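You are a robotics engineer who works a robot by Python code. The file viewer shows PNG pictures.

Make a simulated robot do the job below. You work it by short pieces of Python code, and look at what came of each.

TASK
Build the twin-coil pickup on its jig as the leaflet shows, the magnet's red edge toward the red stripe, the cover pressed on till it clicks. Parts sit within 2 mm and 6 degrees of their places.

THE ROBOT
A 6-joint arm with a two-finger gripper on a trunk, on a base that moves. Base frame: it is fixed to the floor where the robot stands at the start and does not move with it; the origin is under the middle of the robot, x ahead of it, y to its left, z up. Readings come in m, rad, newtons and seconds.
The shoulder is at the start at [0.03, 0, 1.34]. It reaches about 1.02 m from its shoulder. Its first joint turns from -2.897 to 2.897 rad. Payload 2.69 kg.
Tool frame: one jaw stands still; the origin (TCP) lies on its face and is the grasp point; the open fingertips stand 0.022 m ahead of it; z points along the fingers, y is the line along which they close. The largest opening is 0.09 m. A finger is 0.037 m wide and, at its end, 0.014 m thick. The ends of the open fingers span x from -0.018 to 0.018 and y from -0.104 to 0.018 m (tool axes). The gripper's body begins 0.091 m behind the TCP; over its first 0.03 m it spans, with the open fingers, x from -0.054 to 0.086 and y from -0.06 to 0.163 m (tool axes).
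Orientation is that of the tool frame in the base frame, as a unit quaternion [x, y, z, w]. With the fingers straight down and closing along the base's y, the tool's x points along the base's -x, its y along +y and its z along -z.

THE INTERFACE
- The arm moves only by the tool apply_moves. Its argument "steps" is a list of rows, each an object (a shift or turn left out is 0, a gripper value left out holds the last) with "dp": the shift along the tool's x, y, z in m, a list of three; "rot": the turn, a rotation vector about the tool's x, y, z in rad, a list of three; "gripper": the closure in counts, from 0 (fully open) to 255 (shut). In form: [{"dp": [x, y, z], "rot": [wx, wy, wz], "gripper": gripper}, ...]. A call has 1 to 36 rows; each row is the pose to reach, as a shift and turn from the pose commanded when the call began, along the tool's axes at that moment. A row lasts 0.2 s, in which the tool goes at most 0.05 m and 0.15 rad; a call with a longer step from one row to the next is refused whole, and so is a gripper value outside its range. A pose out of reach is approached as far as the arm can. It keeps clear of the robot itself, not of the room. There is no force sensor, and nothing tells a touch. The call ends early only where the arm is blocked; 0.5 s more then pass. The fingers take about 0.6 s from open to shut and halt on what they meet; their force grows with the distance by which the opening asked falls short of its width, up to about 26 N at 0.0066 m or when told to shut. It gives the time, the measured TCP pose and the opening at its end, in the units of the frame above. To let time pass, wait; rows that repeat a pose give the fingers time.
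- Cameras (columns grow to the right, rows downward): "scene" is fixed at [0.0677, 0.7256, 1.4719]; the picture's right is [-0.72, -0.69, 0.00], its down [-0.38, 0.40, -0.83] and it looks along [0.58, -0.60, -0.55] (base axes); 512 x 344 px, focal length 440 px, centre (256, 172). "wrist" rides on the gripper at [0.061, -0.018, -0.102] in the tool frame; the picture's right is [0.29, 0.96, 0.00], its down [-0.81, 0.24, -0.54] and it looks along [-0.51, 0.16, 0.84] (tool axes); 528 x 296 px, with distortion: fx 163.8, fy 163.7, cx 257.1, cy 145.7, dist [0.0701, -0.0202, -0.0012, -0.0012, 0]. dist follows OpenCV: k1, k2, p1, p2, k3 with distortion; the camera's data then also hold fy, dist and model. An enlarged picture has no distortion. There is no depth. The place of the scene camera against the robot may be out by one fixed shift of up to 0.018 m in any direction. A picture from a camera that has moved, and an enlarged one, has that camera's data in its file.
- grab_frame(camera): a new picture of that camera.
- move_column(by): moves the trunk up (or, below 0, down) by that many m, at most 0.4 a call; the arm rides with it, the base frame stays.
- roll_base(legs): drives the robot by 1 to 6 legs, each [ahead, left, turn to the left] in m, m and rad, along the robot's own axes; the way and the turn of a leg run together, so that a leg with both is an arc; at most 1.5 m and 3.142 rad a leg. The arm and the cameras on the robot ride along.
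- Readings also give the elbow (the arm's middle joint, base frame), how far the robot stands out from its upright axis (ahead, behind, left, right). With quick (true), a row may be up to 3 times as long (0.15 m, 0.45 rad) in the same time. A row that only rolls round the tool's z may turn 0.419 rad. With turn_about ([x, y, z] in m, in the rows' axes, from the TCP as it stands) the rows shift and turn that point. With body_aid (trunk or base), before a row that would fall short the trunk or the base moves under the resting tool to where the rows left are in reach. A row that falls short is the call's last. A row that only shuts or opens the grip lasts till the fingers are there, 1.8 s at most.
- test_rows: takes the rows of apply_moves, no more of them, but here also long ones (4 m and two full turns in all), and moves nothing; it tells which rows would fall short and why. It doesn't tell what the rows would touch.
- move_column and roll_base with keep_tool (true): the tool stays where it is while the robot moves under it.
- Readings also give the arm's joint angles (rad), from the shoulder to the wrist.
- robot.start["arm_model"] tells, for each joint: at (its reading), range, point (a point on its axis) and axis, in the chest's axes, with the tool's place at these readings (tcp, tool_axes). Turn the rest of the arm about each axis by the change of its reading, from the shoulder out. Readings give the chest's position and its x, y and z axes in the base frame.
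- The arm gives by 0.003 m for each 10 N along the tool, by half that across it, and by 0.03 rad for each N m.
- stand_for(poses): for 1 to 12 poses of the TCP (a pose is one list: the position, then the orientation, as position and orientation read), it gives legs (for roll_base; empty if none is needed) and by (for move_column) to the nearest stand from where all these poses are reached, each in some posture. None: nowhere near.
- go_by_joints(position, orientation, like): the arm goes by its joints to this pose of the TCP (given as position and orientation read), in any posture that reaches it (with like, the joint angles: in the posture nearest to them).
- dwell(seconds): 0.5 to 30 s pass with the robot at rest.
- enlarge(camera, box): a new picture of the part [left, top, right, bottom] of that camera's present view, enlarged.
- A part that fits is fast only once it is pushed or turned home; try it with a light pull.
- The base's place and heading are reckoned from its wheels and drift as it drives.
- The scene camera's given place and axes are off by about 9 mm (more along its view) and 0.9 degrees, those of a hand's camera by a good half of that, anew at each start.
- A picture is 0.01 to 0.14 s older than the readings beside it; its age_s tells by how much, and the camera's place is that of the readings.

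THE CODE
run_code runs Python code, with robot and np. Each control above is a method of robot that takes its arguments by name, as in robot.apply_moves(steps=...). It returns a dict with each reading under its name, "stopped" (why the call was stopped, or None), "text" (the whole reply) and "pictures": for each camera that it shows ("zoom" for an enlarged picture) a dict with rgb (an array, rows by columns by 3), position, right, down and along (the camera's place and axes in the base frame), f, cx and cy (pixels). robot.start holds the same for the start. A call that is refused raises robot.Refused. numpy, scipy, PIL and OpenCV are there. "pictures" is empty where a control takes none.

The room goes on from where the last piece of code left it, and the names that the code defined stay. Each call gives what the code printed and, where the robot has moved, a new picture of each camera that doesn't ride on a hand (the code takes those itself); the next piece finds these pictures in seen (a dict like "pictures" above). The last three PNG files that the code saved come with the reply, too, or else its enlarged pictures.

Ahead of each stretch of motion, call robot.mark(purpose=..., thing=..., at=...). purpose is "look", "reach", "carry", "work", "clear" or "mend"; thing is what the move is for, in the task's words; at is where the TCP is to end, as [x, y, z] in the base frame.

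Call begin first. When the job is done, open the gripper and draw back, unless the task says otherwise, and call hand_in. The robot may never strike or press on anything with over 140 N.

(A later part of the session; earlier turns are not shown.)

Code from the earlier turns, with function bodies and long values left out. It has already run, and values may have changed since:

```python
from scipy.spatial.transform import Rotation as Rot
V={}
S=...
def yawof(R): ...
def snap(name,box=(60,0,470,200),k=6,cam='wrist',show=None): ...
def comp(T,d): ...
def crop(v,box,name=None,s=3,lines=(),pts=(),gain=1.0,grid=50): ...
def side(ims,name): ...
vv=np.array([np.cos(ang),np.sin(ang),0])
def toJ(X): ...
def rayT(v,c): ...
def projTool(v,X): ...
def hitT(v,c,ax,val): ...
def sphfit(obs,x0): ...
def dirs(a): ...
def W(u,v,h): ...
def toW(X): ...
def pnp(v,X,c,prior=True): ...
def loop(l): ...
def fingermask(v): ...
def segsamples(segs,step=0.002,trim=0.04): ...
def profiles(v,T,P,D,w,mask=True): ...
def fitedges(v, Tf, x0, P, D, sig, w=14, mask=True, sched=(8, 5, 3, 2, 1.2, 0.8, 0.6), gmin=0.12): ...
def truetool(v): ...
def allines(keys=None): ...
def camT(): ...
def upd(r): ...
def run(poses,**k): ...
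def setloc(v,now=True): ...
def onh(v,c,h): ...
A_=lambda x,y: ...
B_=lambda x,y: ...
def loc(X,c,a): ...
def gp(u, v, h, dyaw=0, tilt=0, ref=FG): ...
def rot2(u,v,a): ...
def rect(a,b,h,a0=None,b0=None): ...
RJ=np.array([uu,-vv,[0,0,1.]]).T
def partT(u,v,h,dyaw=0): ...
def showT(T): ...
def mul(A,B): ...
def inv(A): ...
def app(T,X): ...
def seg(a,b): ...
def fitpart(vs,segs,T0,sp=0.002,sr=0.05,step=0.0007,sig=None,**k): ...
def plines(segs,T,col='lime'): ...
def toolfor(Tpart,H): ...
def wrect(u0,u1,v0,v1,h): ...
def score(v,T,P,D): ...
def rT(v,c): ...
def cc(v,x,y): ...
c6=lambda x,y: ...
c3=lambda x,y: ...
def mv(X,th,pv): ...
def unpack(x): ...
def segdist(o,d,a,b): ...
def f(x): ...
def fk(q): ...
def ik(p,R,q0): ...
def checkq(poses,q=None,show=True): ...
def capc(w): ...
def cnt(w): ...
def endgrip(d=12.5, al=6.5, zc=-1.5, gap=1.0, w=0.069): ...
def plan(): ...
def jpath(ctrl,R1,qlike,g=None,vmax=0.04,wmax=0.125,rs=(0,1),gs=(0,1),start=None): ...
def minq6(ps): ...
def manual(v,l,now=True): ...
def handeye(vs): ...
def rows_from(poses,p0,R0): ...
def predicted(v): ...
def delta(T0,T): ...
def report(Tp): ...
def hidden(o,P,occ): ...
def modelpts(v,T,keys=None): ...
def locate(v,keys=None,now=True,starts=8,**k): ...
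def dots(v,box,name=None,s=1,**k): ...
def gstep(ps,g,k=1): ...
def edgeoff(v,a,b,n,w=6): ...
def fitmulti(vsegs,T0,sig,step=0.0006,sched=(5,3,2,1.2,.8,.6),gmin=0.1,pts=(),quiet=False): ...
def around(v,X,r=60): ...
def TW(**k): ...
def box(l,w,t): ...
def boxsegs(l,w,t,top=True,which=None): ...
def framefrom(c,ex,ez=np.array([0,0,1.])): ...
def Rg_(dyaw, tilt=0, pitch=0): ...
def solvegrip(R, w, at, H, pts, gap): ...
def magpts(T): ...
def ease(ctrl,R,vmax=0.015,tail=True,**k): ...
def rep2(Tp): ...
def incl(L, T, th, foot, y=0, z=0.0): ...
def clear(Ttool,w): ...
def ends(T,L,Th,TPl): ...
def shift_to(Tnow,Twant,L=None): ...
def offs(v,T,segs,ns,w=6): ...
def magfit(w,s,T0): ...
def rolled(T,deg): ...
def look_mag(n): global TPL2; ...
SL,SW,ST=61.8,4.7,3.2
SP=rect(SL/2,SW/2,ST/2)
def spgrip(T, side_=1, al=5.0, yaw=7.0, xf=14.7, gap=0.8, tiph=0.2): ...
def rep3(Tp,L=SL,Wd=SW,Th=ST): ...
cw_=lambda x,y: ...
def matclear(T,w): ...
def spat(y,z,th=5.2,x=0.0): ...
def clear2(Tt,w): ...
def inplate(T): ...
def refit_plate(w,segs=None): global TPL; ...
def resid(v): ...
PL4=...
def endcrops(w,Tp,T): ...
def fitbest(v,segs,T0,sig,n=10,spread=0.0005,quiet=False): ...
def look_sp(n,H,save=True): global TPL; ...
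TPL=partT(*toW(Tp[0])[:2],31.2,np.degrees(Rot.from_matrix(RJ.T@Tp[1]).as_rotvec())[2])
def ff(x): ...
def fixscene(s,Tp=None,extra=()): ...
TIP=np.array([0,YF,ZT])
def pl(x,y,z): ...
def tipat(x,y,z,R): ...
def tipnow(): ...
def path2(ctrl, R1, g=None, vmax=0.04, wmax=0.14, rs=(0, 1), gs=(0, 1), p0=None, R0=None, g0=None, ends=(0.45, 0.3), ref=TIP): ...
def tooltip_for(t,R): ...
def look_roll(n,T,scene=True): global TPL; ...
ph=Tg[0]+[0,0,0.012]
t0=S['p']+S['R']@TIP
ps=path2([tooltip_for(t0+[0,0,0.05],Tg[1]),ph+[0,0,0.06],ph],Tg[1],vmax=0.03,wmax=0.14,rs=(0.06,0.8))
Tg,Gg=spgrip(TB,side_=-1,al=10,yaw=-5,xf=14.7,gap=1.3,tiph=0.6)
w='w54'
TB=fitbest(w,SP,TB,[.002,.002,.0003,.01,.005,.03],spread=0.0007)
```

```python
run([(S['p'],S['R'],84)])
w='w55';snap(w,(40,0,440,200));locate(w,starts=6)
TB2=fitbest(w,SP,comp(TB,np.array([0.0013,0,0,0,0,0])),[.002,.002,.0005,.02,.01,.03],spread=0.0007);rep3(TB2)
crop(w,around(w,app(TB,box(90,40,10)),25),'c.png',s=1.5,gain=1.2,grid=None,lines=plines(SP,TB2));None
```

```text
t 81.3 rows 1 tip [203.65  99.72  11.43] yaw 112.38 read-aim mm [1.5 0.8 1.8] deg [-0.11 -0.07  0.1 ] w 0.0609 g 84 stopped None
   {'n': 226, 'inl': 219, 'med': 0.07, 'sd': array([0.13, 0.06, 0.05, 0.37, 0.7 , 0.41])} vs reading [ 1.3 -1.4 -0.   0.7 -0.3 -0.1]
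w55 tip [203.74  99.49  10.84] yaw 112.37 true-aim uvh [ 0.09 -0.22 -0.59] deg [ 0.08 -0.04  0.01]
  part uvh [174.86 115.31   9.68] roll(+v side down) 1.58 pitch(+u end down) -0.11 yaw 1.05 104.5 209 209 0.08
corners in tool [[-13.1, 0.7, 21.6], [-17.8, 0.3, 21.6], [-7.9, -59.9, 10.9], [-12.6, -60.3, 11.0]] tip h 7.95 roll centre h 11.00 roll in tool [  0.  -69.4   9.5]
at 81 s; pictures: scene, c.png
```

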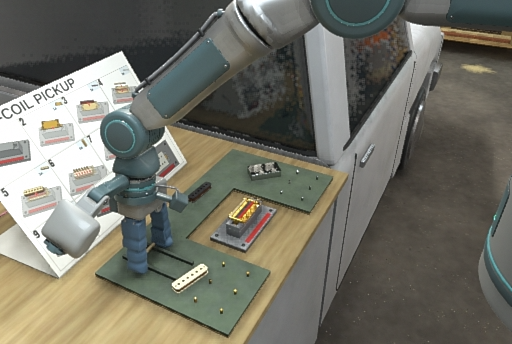

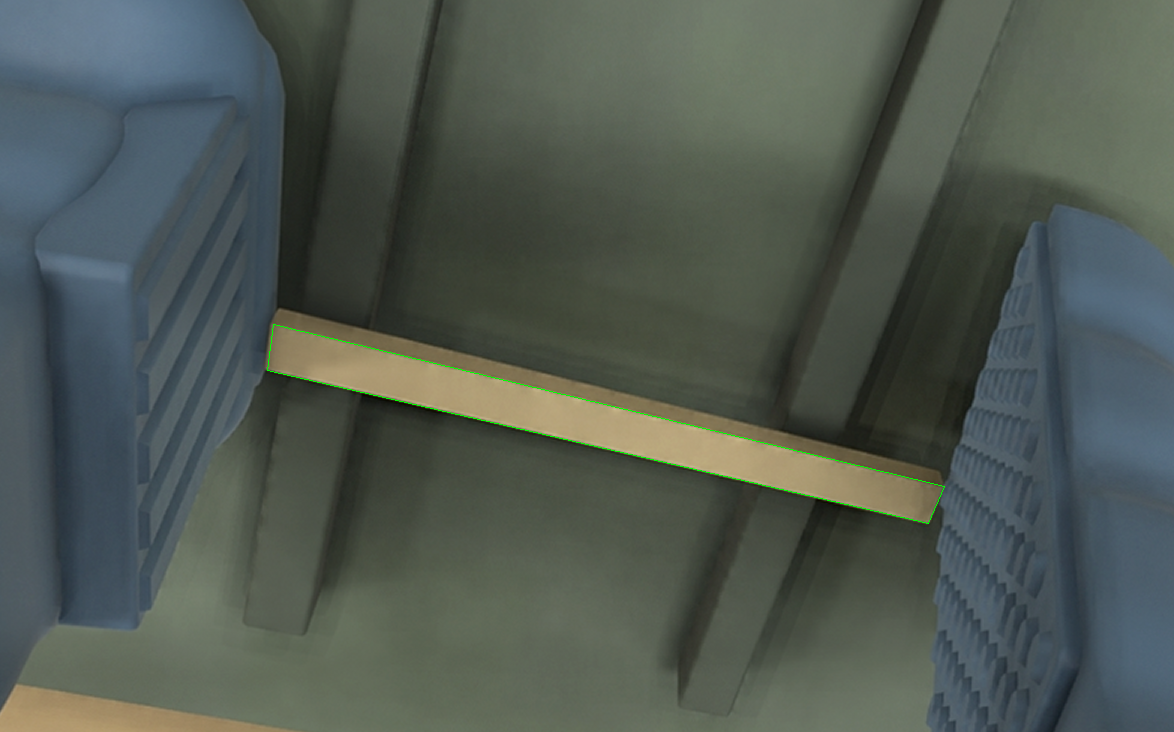

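```python
TB2=partT(174.86,115.31,9.65,1.05);HB=mul(inv((S['p'],S['R'])),TB2)
HELD=[(HB,np.array([-31,-3,-2]),np.array([31,3,2]))]
Tw=mul(TPL,spat(14.8,3.1,th=1.2,x=-3.2));print(inplate(Tw))
Tt=toolfor(Tw,HB);clear2(Tt,0.0609)
ph=Tt[0]+[0,0,0.007]
t0=S['p']+S['R']@TIP
ps=path2([tooltip_for(t0+[0,0,0.06],Tt[1]),ph+[0,0,0.05],ph],Tt[1],vmax=0.028,ends=(0.3,0.15))
print(len(ps),minq6(ps))
for p,R,g in ps: print(np.round(toW(p+R@TIP)),np.round(toW(p+R@capc(0.061))))
robot.mark(purpose='carry',thing='spacer',at=[float(x) for x in Tt[0]])
run(ps)
def look_sp2(n,H):
    global TPL
    w='w%d'%n;snap(w,(40,0,440,200));locate(w,starts=6)
    Tp=fitbest(w,PL4,TPL,[.002,.002,.0003,.002,.002,.02]);TPL=partT(*toW(Tp[0])[:2],31.2,np.degrees(Rot.from_matrix(RJ.T@Tp[1]).as_rotvec())[2])
    T=fitpart(w,SP[:3],mul((S['p'],S['R']),H),sig=[.001,.001,.0001,.002,.002,.01],sched=(3,2,1.2,.8,.6))
    print('ends',inplate(T));clear2((S['p'],S['R']),S['w'])
    crop(w,around(w,app(TPL,np.array([[40,25,12],[-40,-20,0],[-40,25,12],[40,-20,0]])*1e-3),25),'c.png',s=2,gain=1.2,grid=None,lines=plines(SP,T)+plines(PL4,Tp,'red'));return T
T=look_sp2(56,HB)
```

```text
[[27.7, 14.8, 3.1], [-34.09, 14.8, 4.39]]
tip edge ends [[28.5, 11.9, 3.1], [25.4, 48.4, 3.0]] roll to pin 3.1 roll to rim 1.0
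11 0.4170760111096102
[204.  99.  16.] [132. 106.  19.]
[189.  88.  37.] [118.  95.  40.]
[169.  74.  50.] [98. 80. 53.]
[148.  58.  58.] [77. 65. 62.]
[126.  42.  64.] [55. 49. 68.]
[104.  26.  67.] [33. 32. 71.]
[82.  9. 68.] [10. 16. 73.]
[59. -7. 66.] [-12.  -1.  71.]
[ 38. -23.  59.] [-33. -17.  63.]
[ 28. -30.  45.] [-43. -24.  50.]
[ 27. -31.  41.] [-44. -25.  46.]
t 83.8 rows 11 tip [ 26.53 -30.44  44.13] yaw 111.23 read-aim mm [ 0.6 -0.2  4.7] deg [ 0.07 -0.    0.15] w 0.0609 g 84 stopped None
   {'n': 1015, 'inl': 1004, 'med': 0.09, 'sd': array([0.04, 0.04, 0.02, 0.2 , 0.15, 0.11])} vs reading [ 1.4  0.1 -0.2  1.2 -0.5 -1.1]
w56 tip [ 26.28 -30.02  46.34] yaw 111.33 true-aim uvh [-0.25  0.42  2.21] deg [0.02 0.15 0.1 ]
  part uvh [ 0.45 -0.3  31.14] roll(+v side down) -0.03 pitch(+u end down) -0.03 yaw 0.15 126.1 280 236 0.17
  part uvh [ -2.86 -14.76  45.7 ] roll(+v side down) -0.01 pitch(+u end down) 1.04 yaw -0.04 {'n': 179, 'inl': 174, 'med': 0.16, 'sd': array([0.1 , 0.06, 0.1 , 1.96, 1.98, 1.41])}
ends [[27.6, 14.37, 12.33], [-34.19, 14.57, 13.46]]
tip edge ends [[28.4, 11.5, 12.3], [25.4, 48.0, 12.2]] roll to pin 6.7 roll to rim 7.3
at 84 s; pictures: scene, c.png
```

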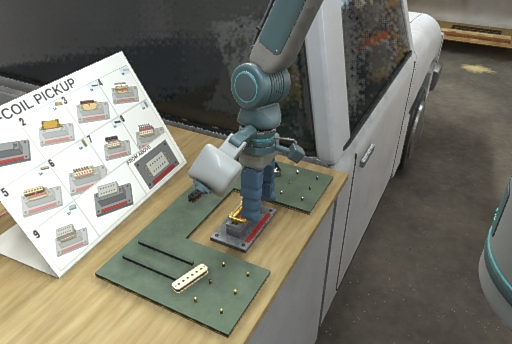

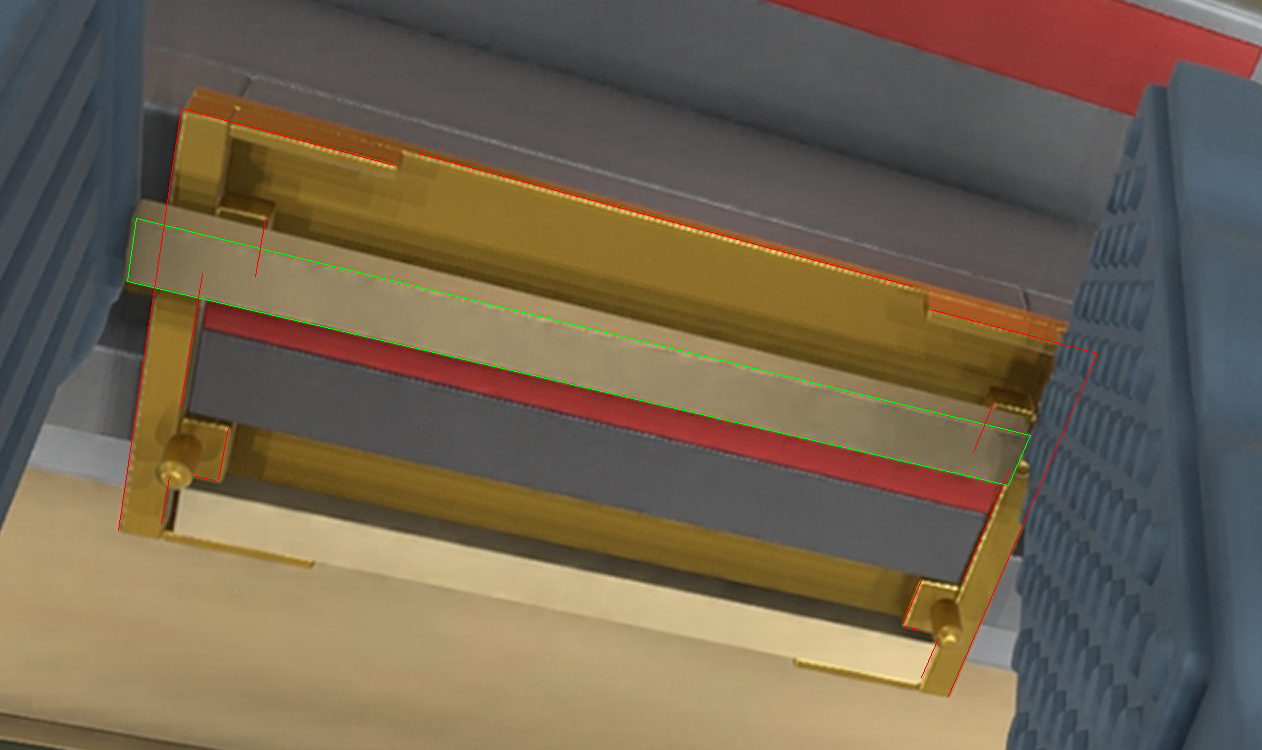

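```python
HB=mul(inv((S['p'],S['R'])),T)
Tw=mul(TPL,spat(14.8,3.2,th=0.8,x=-3.5));Tt=toolfor(Tw,HB);print(inplate(Tw));clear2(Tt,0.0609)
run(ease([Tt[0]+[0,0,0.004],Tt[0]],Tt[1],vmax=0.006))
T=look_sp2(57,HB)
```

```text
[[27.4, 14.8, 3.2], [-34.39, 14.8, 4.06]]
tip edge ends [[28.2, 11.9, 3.1], [25.1, 48.4, 3.1]] roll to pin 3.4 roll to rim 1.1
t 84.7 rows 3 tip [ 26.02 -30.44  37.2 ] yaw 111.52 read-aim mm [-0.2  0.7  2. ] deg [-0.39 -0.28 -0.15] w 0.0609 g 84 stopped None
   {'n': 977, 'inl': 966, 'med': 0.1, 'sd': array([0.04, 0.04, 0.02, 0.2 , 0.14, 0.1 ])} vs reading [ 0.3 -1.4 -1.3  1.2 -0.6  0. ]
w57 tip [ 26.39 -31.13  36.95] yaw 111.32 true-aim uvh [ 0.37 -0.69 -0.25] deg [-0.02 -0.36 -0.19]
  part uvh [ 0.43 -0.28 31.27] roll(+v side down) 0.01 pitch(+u end down) 0.00 yaw 0.06 128.1 260 211 0.27
  part uvh [ -2.72 -15.89  36.39] roll(+v side down) -0.06 pitch(+u end down) 1.16 yaw -0.04 {'n': 178, 'inl': 172, 'med': 0.18, 'sd': array([0.17, 0.06, 0.1 , 1.96, 1.98, 1.42])}
ends [[27.72, 15.56, 2.97], [-34.06, 15.67, 4.22]]
tip edge ends [[28.5, 12.7, 2.9], [25.4, 49.1, 2.9]] roll to pin 3.4 roll to rim 0.9
at 85 s; pictures: scene, c.png
```

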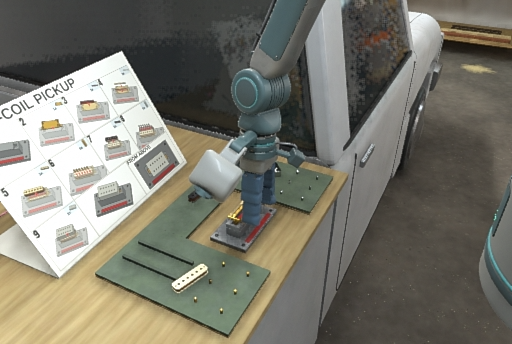

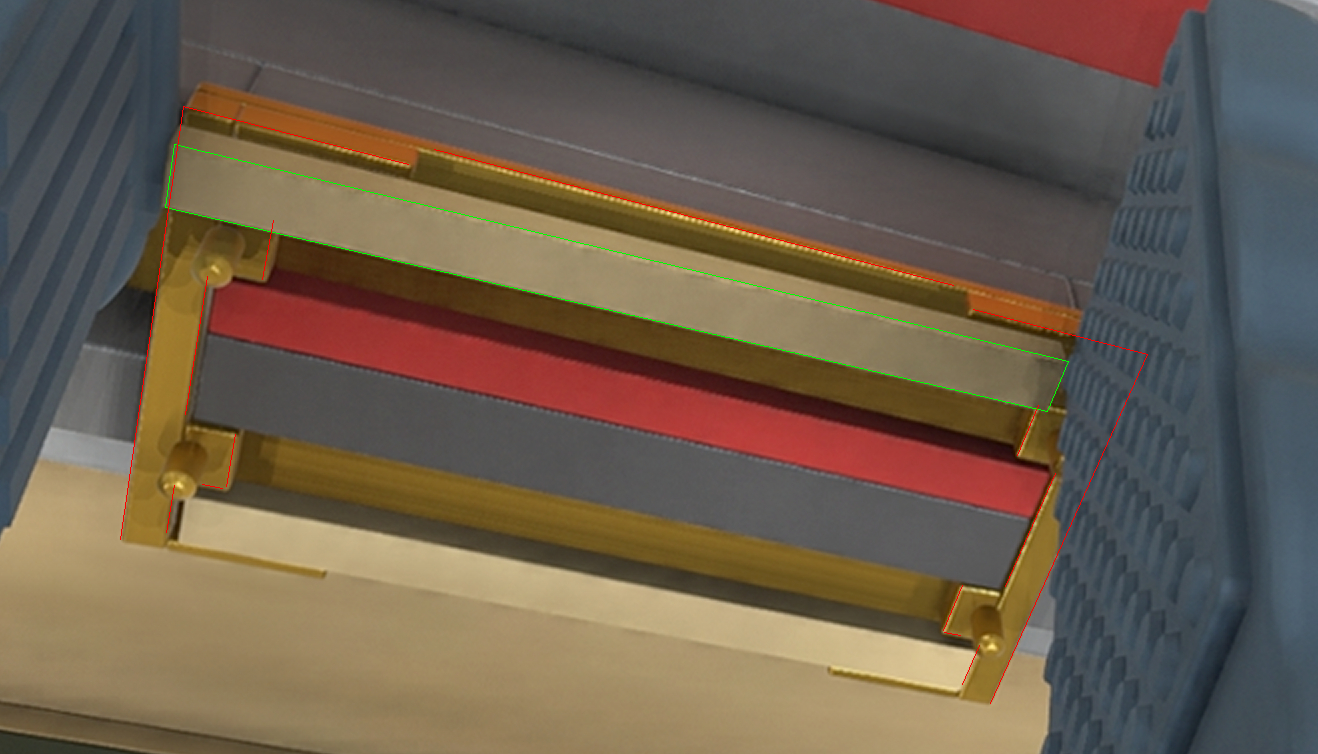

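```python
p=S['p']+0.0009*vv+np.array([0,0,-0.0002])
run([(p,S['R'],None)])
T=look_sp2(58,HB)
```

```text
t 85.2 rows 1 tip [ 26.39 -30.23  36.75] yaw 111.32 read-aim mm [-0.2  0.1  2.4] deg [-0.05 -0.16  0.05] w 0.0609 g 84 stopped None
   {'n': 978, 'inl': 968, 'med': 0.09, 'sd': array([0.04, 0.04, 0.02, 0.2 , 0.14, 0.1 ])} vs reading [ 0.3 -1.6 -1.2  0.3 -0.8 -0.1]
w58 tip [ 26.41 -31.06  36.8 ] yaw 111.31 true-aim uvh [ 0.03 -0.83  0.05] deg [-0.05  0.   -0.02]
  part uvh [ 0.41 -0.15 31.13] roll(+v side down) -0.03 pitch(+u end down) -0.05 yaw 0.11 126.8 265 231 0.23
  part uvh [ -2.74 -15.83  36.26] roll(+v side down) -0.11 pitch(+u end down) 1.16 yaw -0.06 {'n': 179, 'inl': 175, 'med': 0.16, 'sd': array([0.1 , 0.06, 0.1 , 1.96, 1.98, 1.41])}
ends [[27.74, 15.6, 2.83], [-34.04, 15.77, 4.08]]
tip edge ends [[28.5, 12.7, 2.7], [25.5, 49.2, 2.7]] roll to pin 3.4 roll to rim 0.8
at 85 s; pictures: scene, c.png
```

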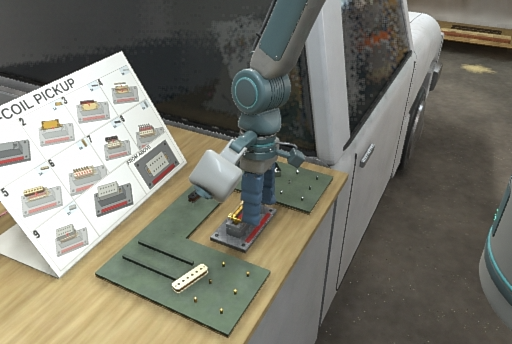

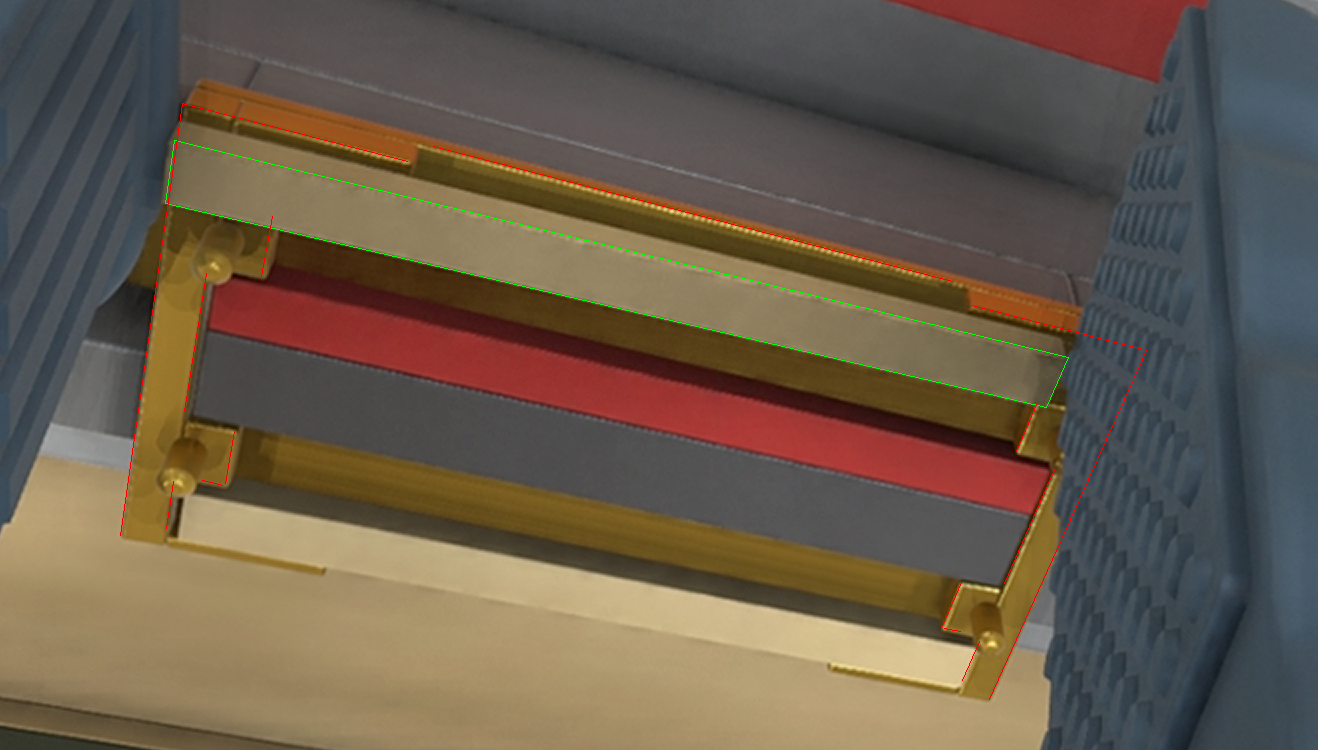

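```python
p=S['p']+0.0001*vv+np.array([0,0,0.0007])
run([(p,S['R'],None)])
T=look_sp2(59,HB)
```

```text
t 85.6 rows 1 tip [ 26.41 -30.96  37.5 ] yaw 111.31 read-aim mm [0.6 0.4 1.7] deg [-0.07 -0.11  0.07] w 0.0609 g 84 stopped None
   {'n': 977, 'inl': 967, 'med': 0.09, 'sd': array([0.04, 0.04, 0.02, 0.2 , 0.14, 0.1 ])} vs reading [ 0.3 -1.8 -1.2  0.1 -0.8 -0.1]
w59 tip [ 26.45 -30.94  36.75] yaw 111.31 true-aim uvh [ 0.03  0.02 -0.75] deg [0.02 0.   0.  ]
  part uvh [ 0.46 -0.09 31.24] roll(+v side down) -0.01 pitch(+u end down) -0.00 yaw 0.01 129.2 264 217 0.3
  part uvh [ -2.7  -15.71  36.2 ] roll(+v side down) -0.09 pitch(+u end down) 1.16 yaw -0.05 {'n': 179, 'inl': 176, 'med': 0.15, 'sd': array([0.1 , 0.06, 0.1 , 1.96, 1.98, 1.41])}
ends [[27.7, 15.58, 2.78], [-34.09, 15.65, 4.03]]
tip edge ends [[28.5, 12.7, 2.7], [25.4, 49.2, 2.6]] roll to pin 3.4 roll to rim 0.8
at 86 s; pictures: scene, c.png
```

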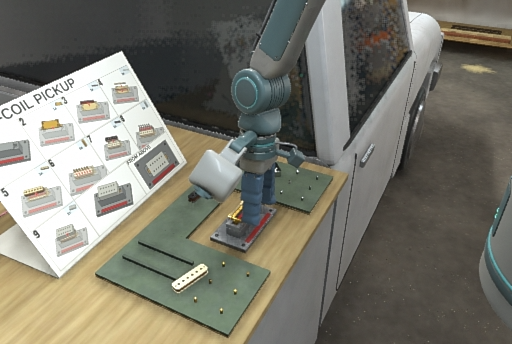

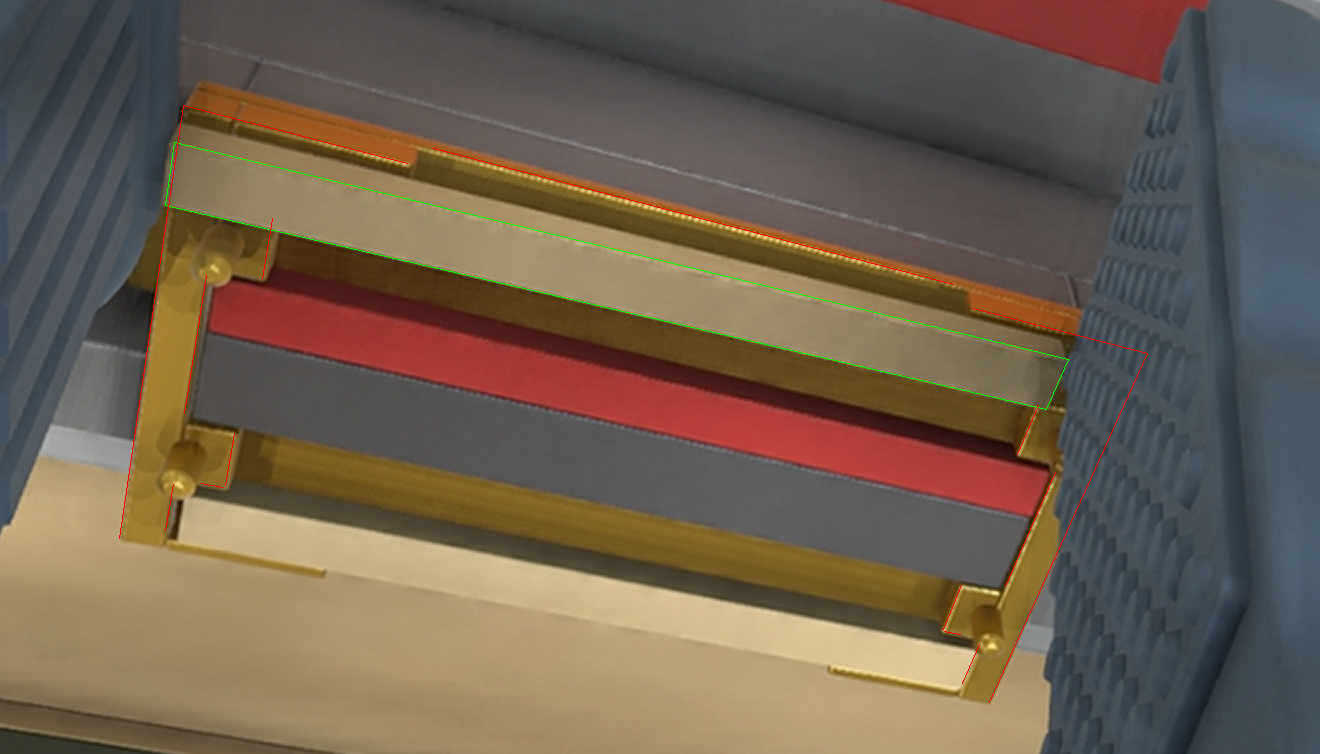

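```python
p=S['p']+np.array([0,0,0.001])
run([(p,S['R'],None)])
T=look_sp2(60,HB)
```

```text
t 86.2 rows 1 tip [ 26.45 -30.94  37.75] yaw 111.31 read-aim mm [1.4 2.  1.4] deg [-0.08 -0.02  0.07] w 0.0609 g 84 stopped None
   {'n': 981, 'inl': 968, 'med': 0.1, 'sd': array([0.04, 0.04, 0.02, 0.2 , 0.14, 0.1 ])} vs reading [ 1.4 -2.2 -0.8 -0.7 -2.  -1.9]
w60 tip [ 26.51 -30.61  37.07] yaw 111.31 true-aim uvh [ 0.06  0.33 -0.69] deg [ 0.04 -0.    0.  ]
  part uvh [ 0.46  0.14 31.19] roll(+v side down) -0.02 pitch(+u end down) -0.03 yaw -0.10 128.1 265 224 0.21
  part uvh [ -2.59 -15.38  36.51] roll(+v side down) -0.05 pitch(+u end down) 1.16 yaw -0.07 {'n': 178, 'inl': 176, 'med': 0.17, 'sd': array([0.14, 0.06, 0.1 , 1.96, 1.98, 1.41])}
ends [[27.79, 15.53, 3.08], [-34.0, 15.49, 4.33]]
tip edge ends [[28.5, 12.6, 3.0], [25.4, 49.1, 3.0]] roll to pin 3.3 roll to rim 0.9
at 86 s; pictures: scene, c.png
```

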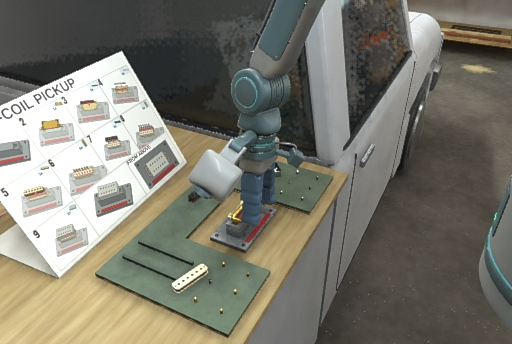

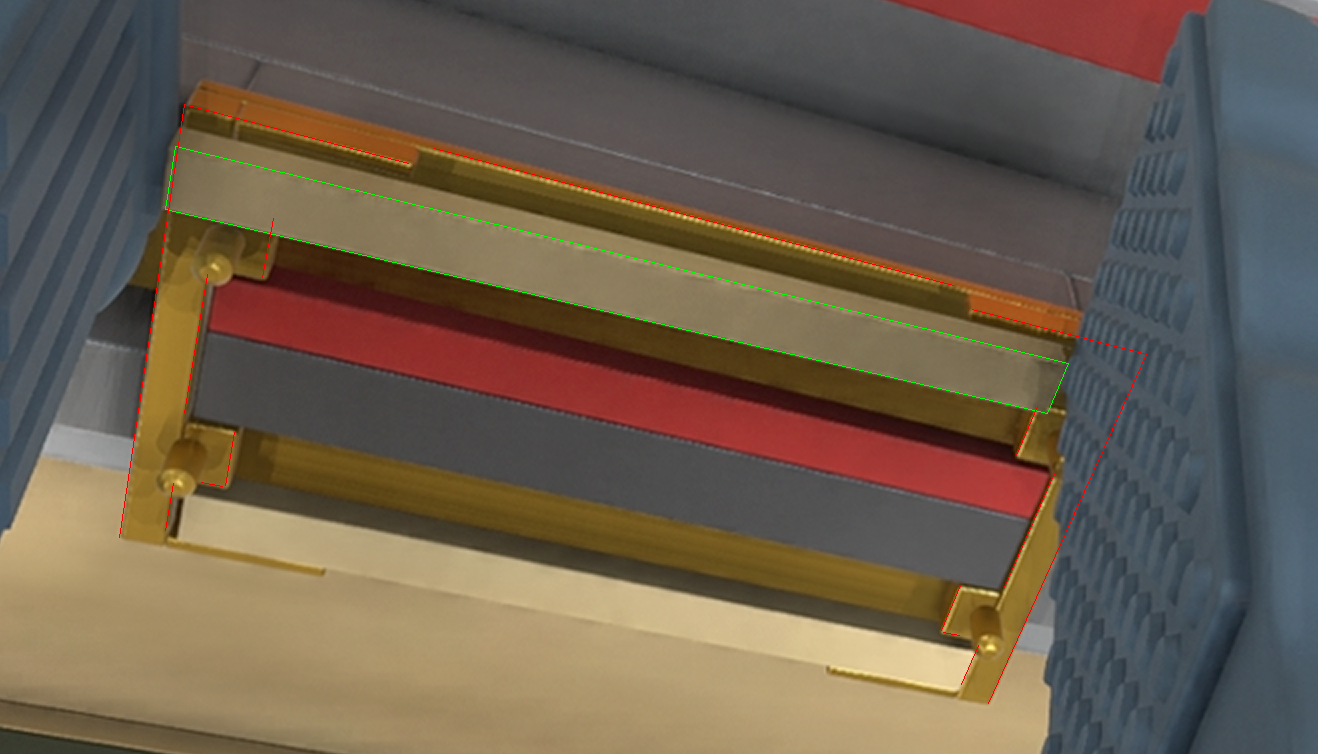

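```python
p=S['p']+np.array([0,0,0.0005])
run([(p,S['R'],None),(p+0.0007*vv,S['R'],None)])
T=look_sp2(61,HB)
```

```text
t 86.7 rows 2 tip [ 26.51 -29.91  37.57] yaw 111.31 read-aim mm [0.3 1.6 1.6] deg [-0.07 -0.06  0.07] w 0.0609 g 84 stopped None
   {'n': 987, 'inl': 973, 'med': 0.1, 'sd': array([0.04, 0.04, 0.02, 0.2 , 0.14, 0.1 ])} vs reading [ 1.5 -1.6 -0.8 -0.3 -2.  -1.8]
w61 tip [ 26.69 -30.33  37.44] yaw 111.31 true-aim uvh [ 0.18 -0.42 -0.13] deg [ 0.02 -0.01  0.01]
  part uvh [ 0.46  0.15 31.19] roll(+v side down) -0.02 pitch(+u end down) -0.03 yaw -0.14 125.2 257 218 0.22
  part uvh [ -2.45 -15.09  36.88] roll(+v side down) -0.03 pitch(+u end down) 1.17 yaw -0.04 {'n': 179, 'inl': 175, 'med': 0.16, 'sd': array([0.11, 0.06, 0.1 , 1.96, 1.98, 1.41])}
ends [[27.91, 15.28, 3.45], [-33.87, 15.18, 4.71]]
tip edge ends [[28.7, 12.4, 3.4], [25.5, 48.9, 3.4]] roll to pin 3.1 roll to rim 0.9
at 87 s; pictures: scene, c.png
```

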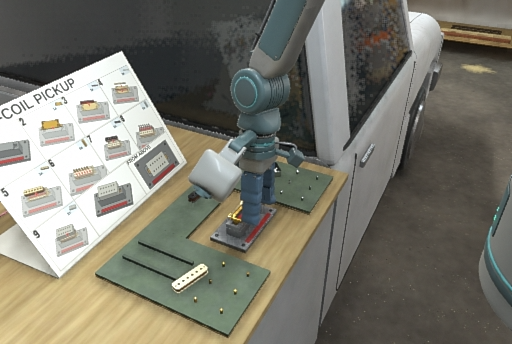

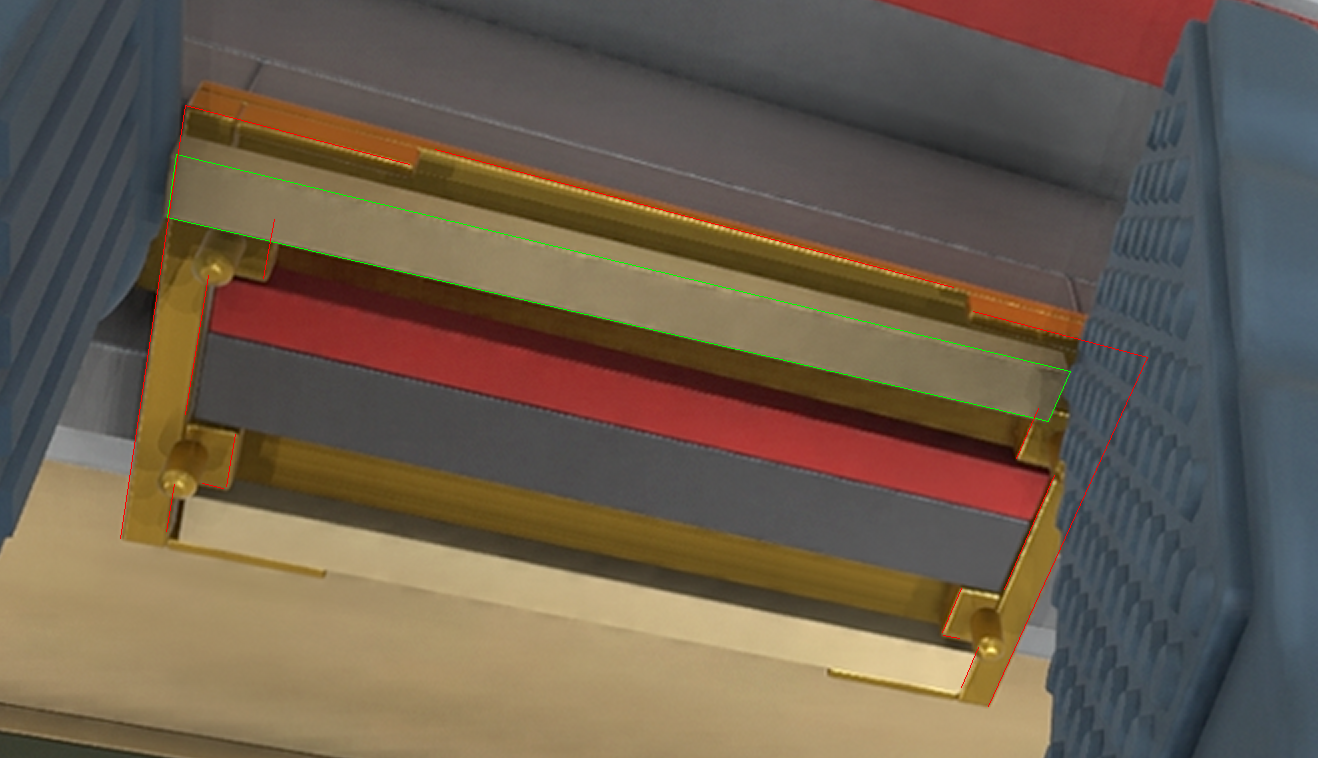

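```python
run([(S['p']+0.0005*vv,S['R'],None)])
T=look_sp2(62,HB)
```

```text
t 87.1 rows 1 tip [ 26.69 -29.83  37.44] yaw 111.31 read-aim mm [2.8 0.6 1. ] deg [-0.06 -0.07  0.06] w 0.0609 g 84 stopped None
   {'n': 990, 'inl': 976, 'med': 0.1, 'sd': array([0.04, 0.04, 0.02, 0.2 , 0.14, 0.1 ])} vs reading [ 2.4 -1.9 -0.7  0.6 -0.9  0.3]
w62 tip [ 26.69 -29.88  37.45] yaw 111.32 true-aim uvh [-0.   -0.05  0.01] deg [-0.01  0.01  0.01]
  part uvh [ 0.45  0.17 31.14] roll(+v side down) -0.04 pitch(+u end down) -0.07 yaw -0.11 123.1 254 221 0.2
  part uvh [ -2.45 -14.63  36.89] roll(+v side down) -0.04 pitch(+u end down) 1.16 yaw -0.04 {'n': 179, 'inl': 175, 'med': 0.15, 'sd': array([0.11, 0.06, 0.1 , 1.96, 1.98, 1.4 ])}
ends [[27.93, 14.84, 3.46], [-33.85, 14.76, 4.72]]
tip edge ends [[28.7, 12.0, 3.4], [25.6, 48.4, 3.4]] roll to pin 2.9 roll to rim 0.9
at 87 s; pictures: scene, c.png
```

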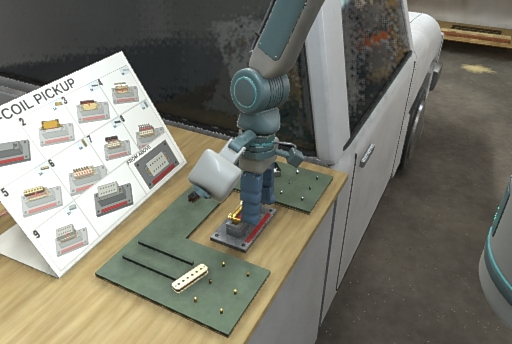

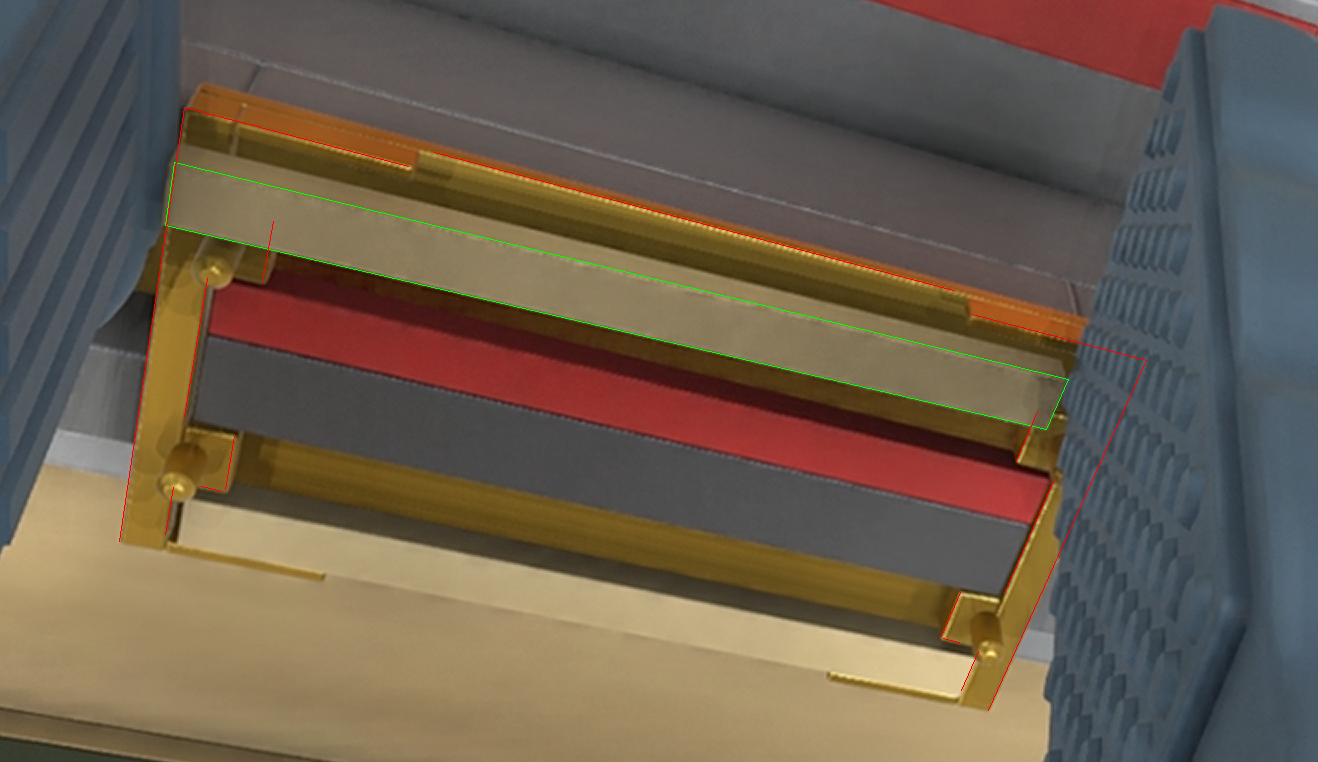

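```python
robot.mark(purpose='clear',thing='spacer',at=[float(x) for x in S['p']])
run([(S['p'],S['R'],71)])
HELD=[]
w='w63';snap(w,(40,0,440,200));locate(w,starts=6)
Tp=fitbest(w,PL4,TPL,[.002,.002,.0003,.002,.002,.02]);TPL=partT(*toW(Tp[0])[:2],31.2,np.degrees(Rot.from_matrix(RJ.T@Tp[1]).as_rotvec())[2])
T=fitbest(w,SP,mul(TPL,spat(14.8,0,th=2.9,x=-3.0)),[.001,.001,.0003,.02,.005,.02]);print(inplate(T));clear2((S['p'],S['R']),S['w'])
crop(w,around(w,app(TPL,np.array([[40,25,12],[-40,-20,0],[-40,25,12],[40,-20,0]])*1e-3),25),'c.png',s=2,gain=1.2,grid=None,lines=plines(SP,T));None
```

```text
t 87.8 rows 1 tip [ 26.69 -29.88  37.45] yaw 111.32 read-aim mm [3.  0.5 1.1] deg [-0.09  0.05  0.06] w 0.0648 g 71 stopped None
   {'n': 1002, 'inl': 984, 'med': 0.1, 'sd': array([0.04, 0.04, 0.02, 0.2 , 0.14, 0.1 ])} vs reading [ 1.8 -1.3 -0.4  0.8 -0.6  0.6]
w63 tip [ 26.14 -28.91  37.68] yaw 111.30 true-aim uvh [-0.55  0.97  0.23] deg [ 0.1  -0.02 -0.01]
  part uvh [ 0.42  0.22 31.14] roll(+v side down) 0.00 pitch(+u end down) -0.01 yaw -0.00 124.2 261 214 0.24
  part uvh [ -3.32 -13.88  34.86] roll(+v side down) -1.74 pitch(+u end down) 2.76 yaw -0.18 108.8 220 219 0.13
[[27.04, 13.93, 0.58], [-34.69, 14.17, 3.55]]
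tip edge ends [[28.2, 11.0, 3.6], [25.1, 47.4, 3.6]] roll to pin 7.0 roll to rim 5.3
at 88 s; pictures: scene, c.png
```

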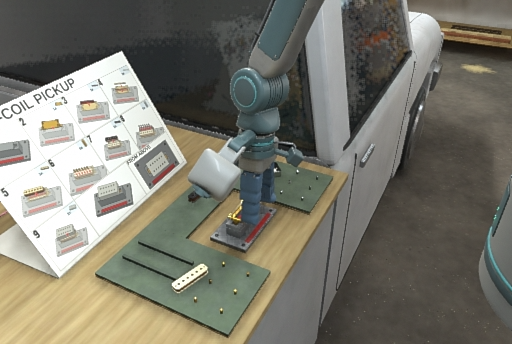

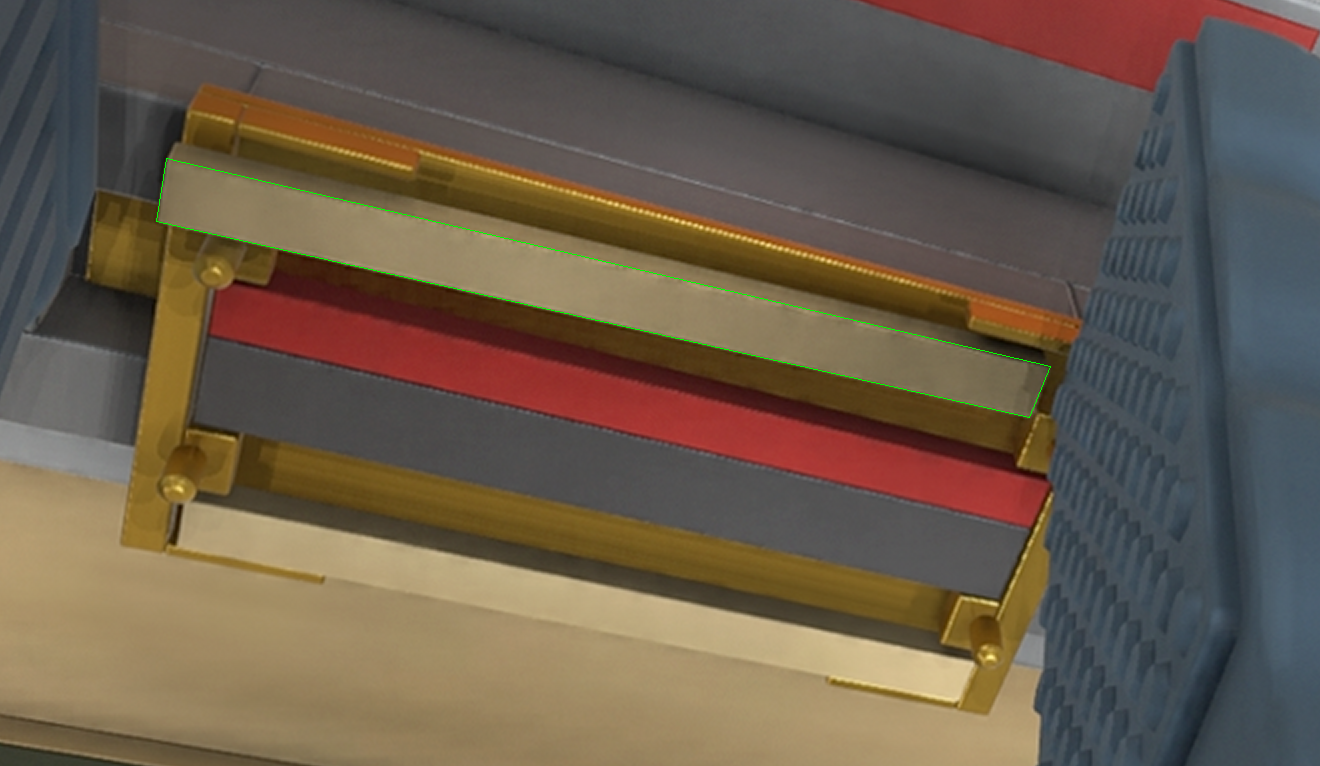

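```python
BL=[seg((s*28,y,2.7),(s*31.5,y,2.7)) for s in(1,-1) for y in(6.6,11.9)]+[seg((s*28,6.6,2.7),(s*28,11.9,2.7)) for s in(1,-1)]+[seg((28,11.9,0),(31.5,11.9,0))]+[seg((s*20.3,17.5,2),(s*31.5,17.5,2)) for s in(1,-1)]+[seg((s*20.3,18.5,2),(s*31.5,18.5,2)) for s in(1,-1)]
bx_=[around(w,app(TPL,np.array([[s*36,4,3],[s*22,20,0],[s*22,4,3],[s*36,20,0]])*1e-3),10) for s in(-1,1)]
side([crop(w,b,s=6,gain=1.8,grid=None) for b in bx_],'a.png')
side([crop(w,b,s=6,gain=1.8,grid=None,lines=plines(BL,TPL,'red')+plines(SP,T)) for b in bx_],'b.png')
```

```text
at 88 s; pictures: a.png, b.png
```

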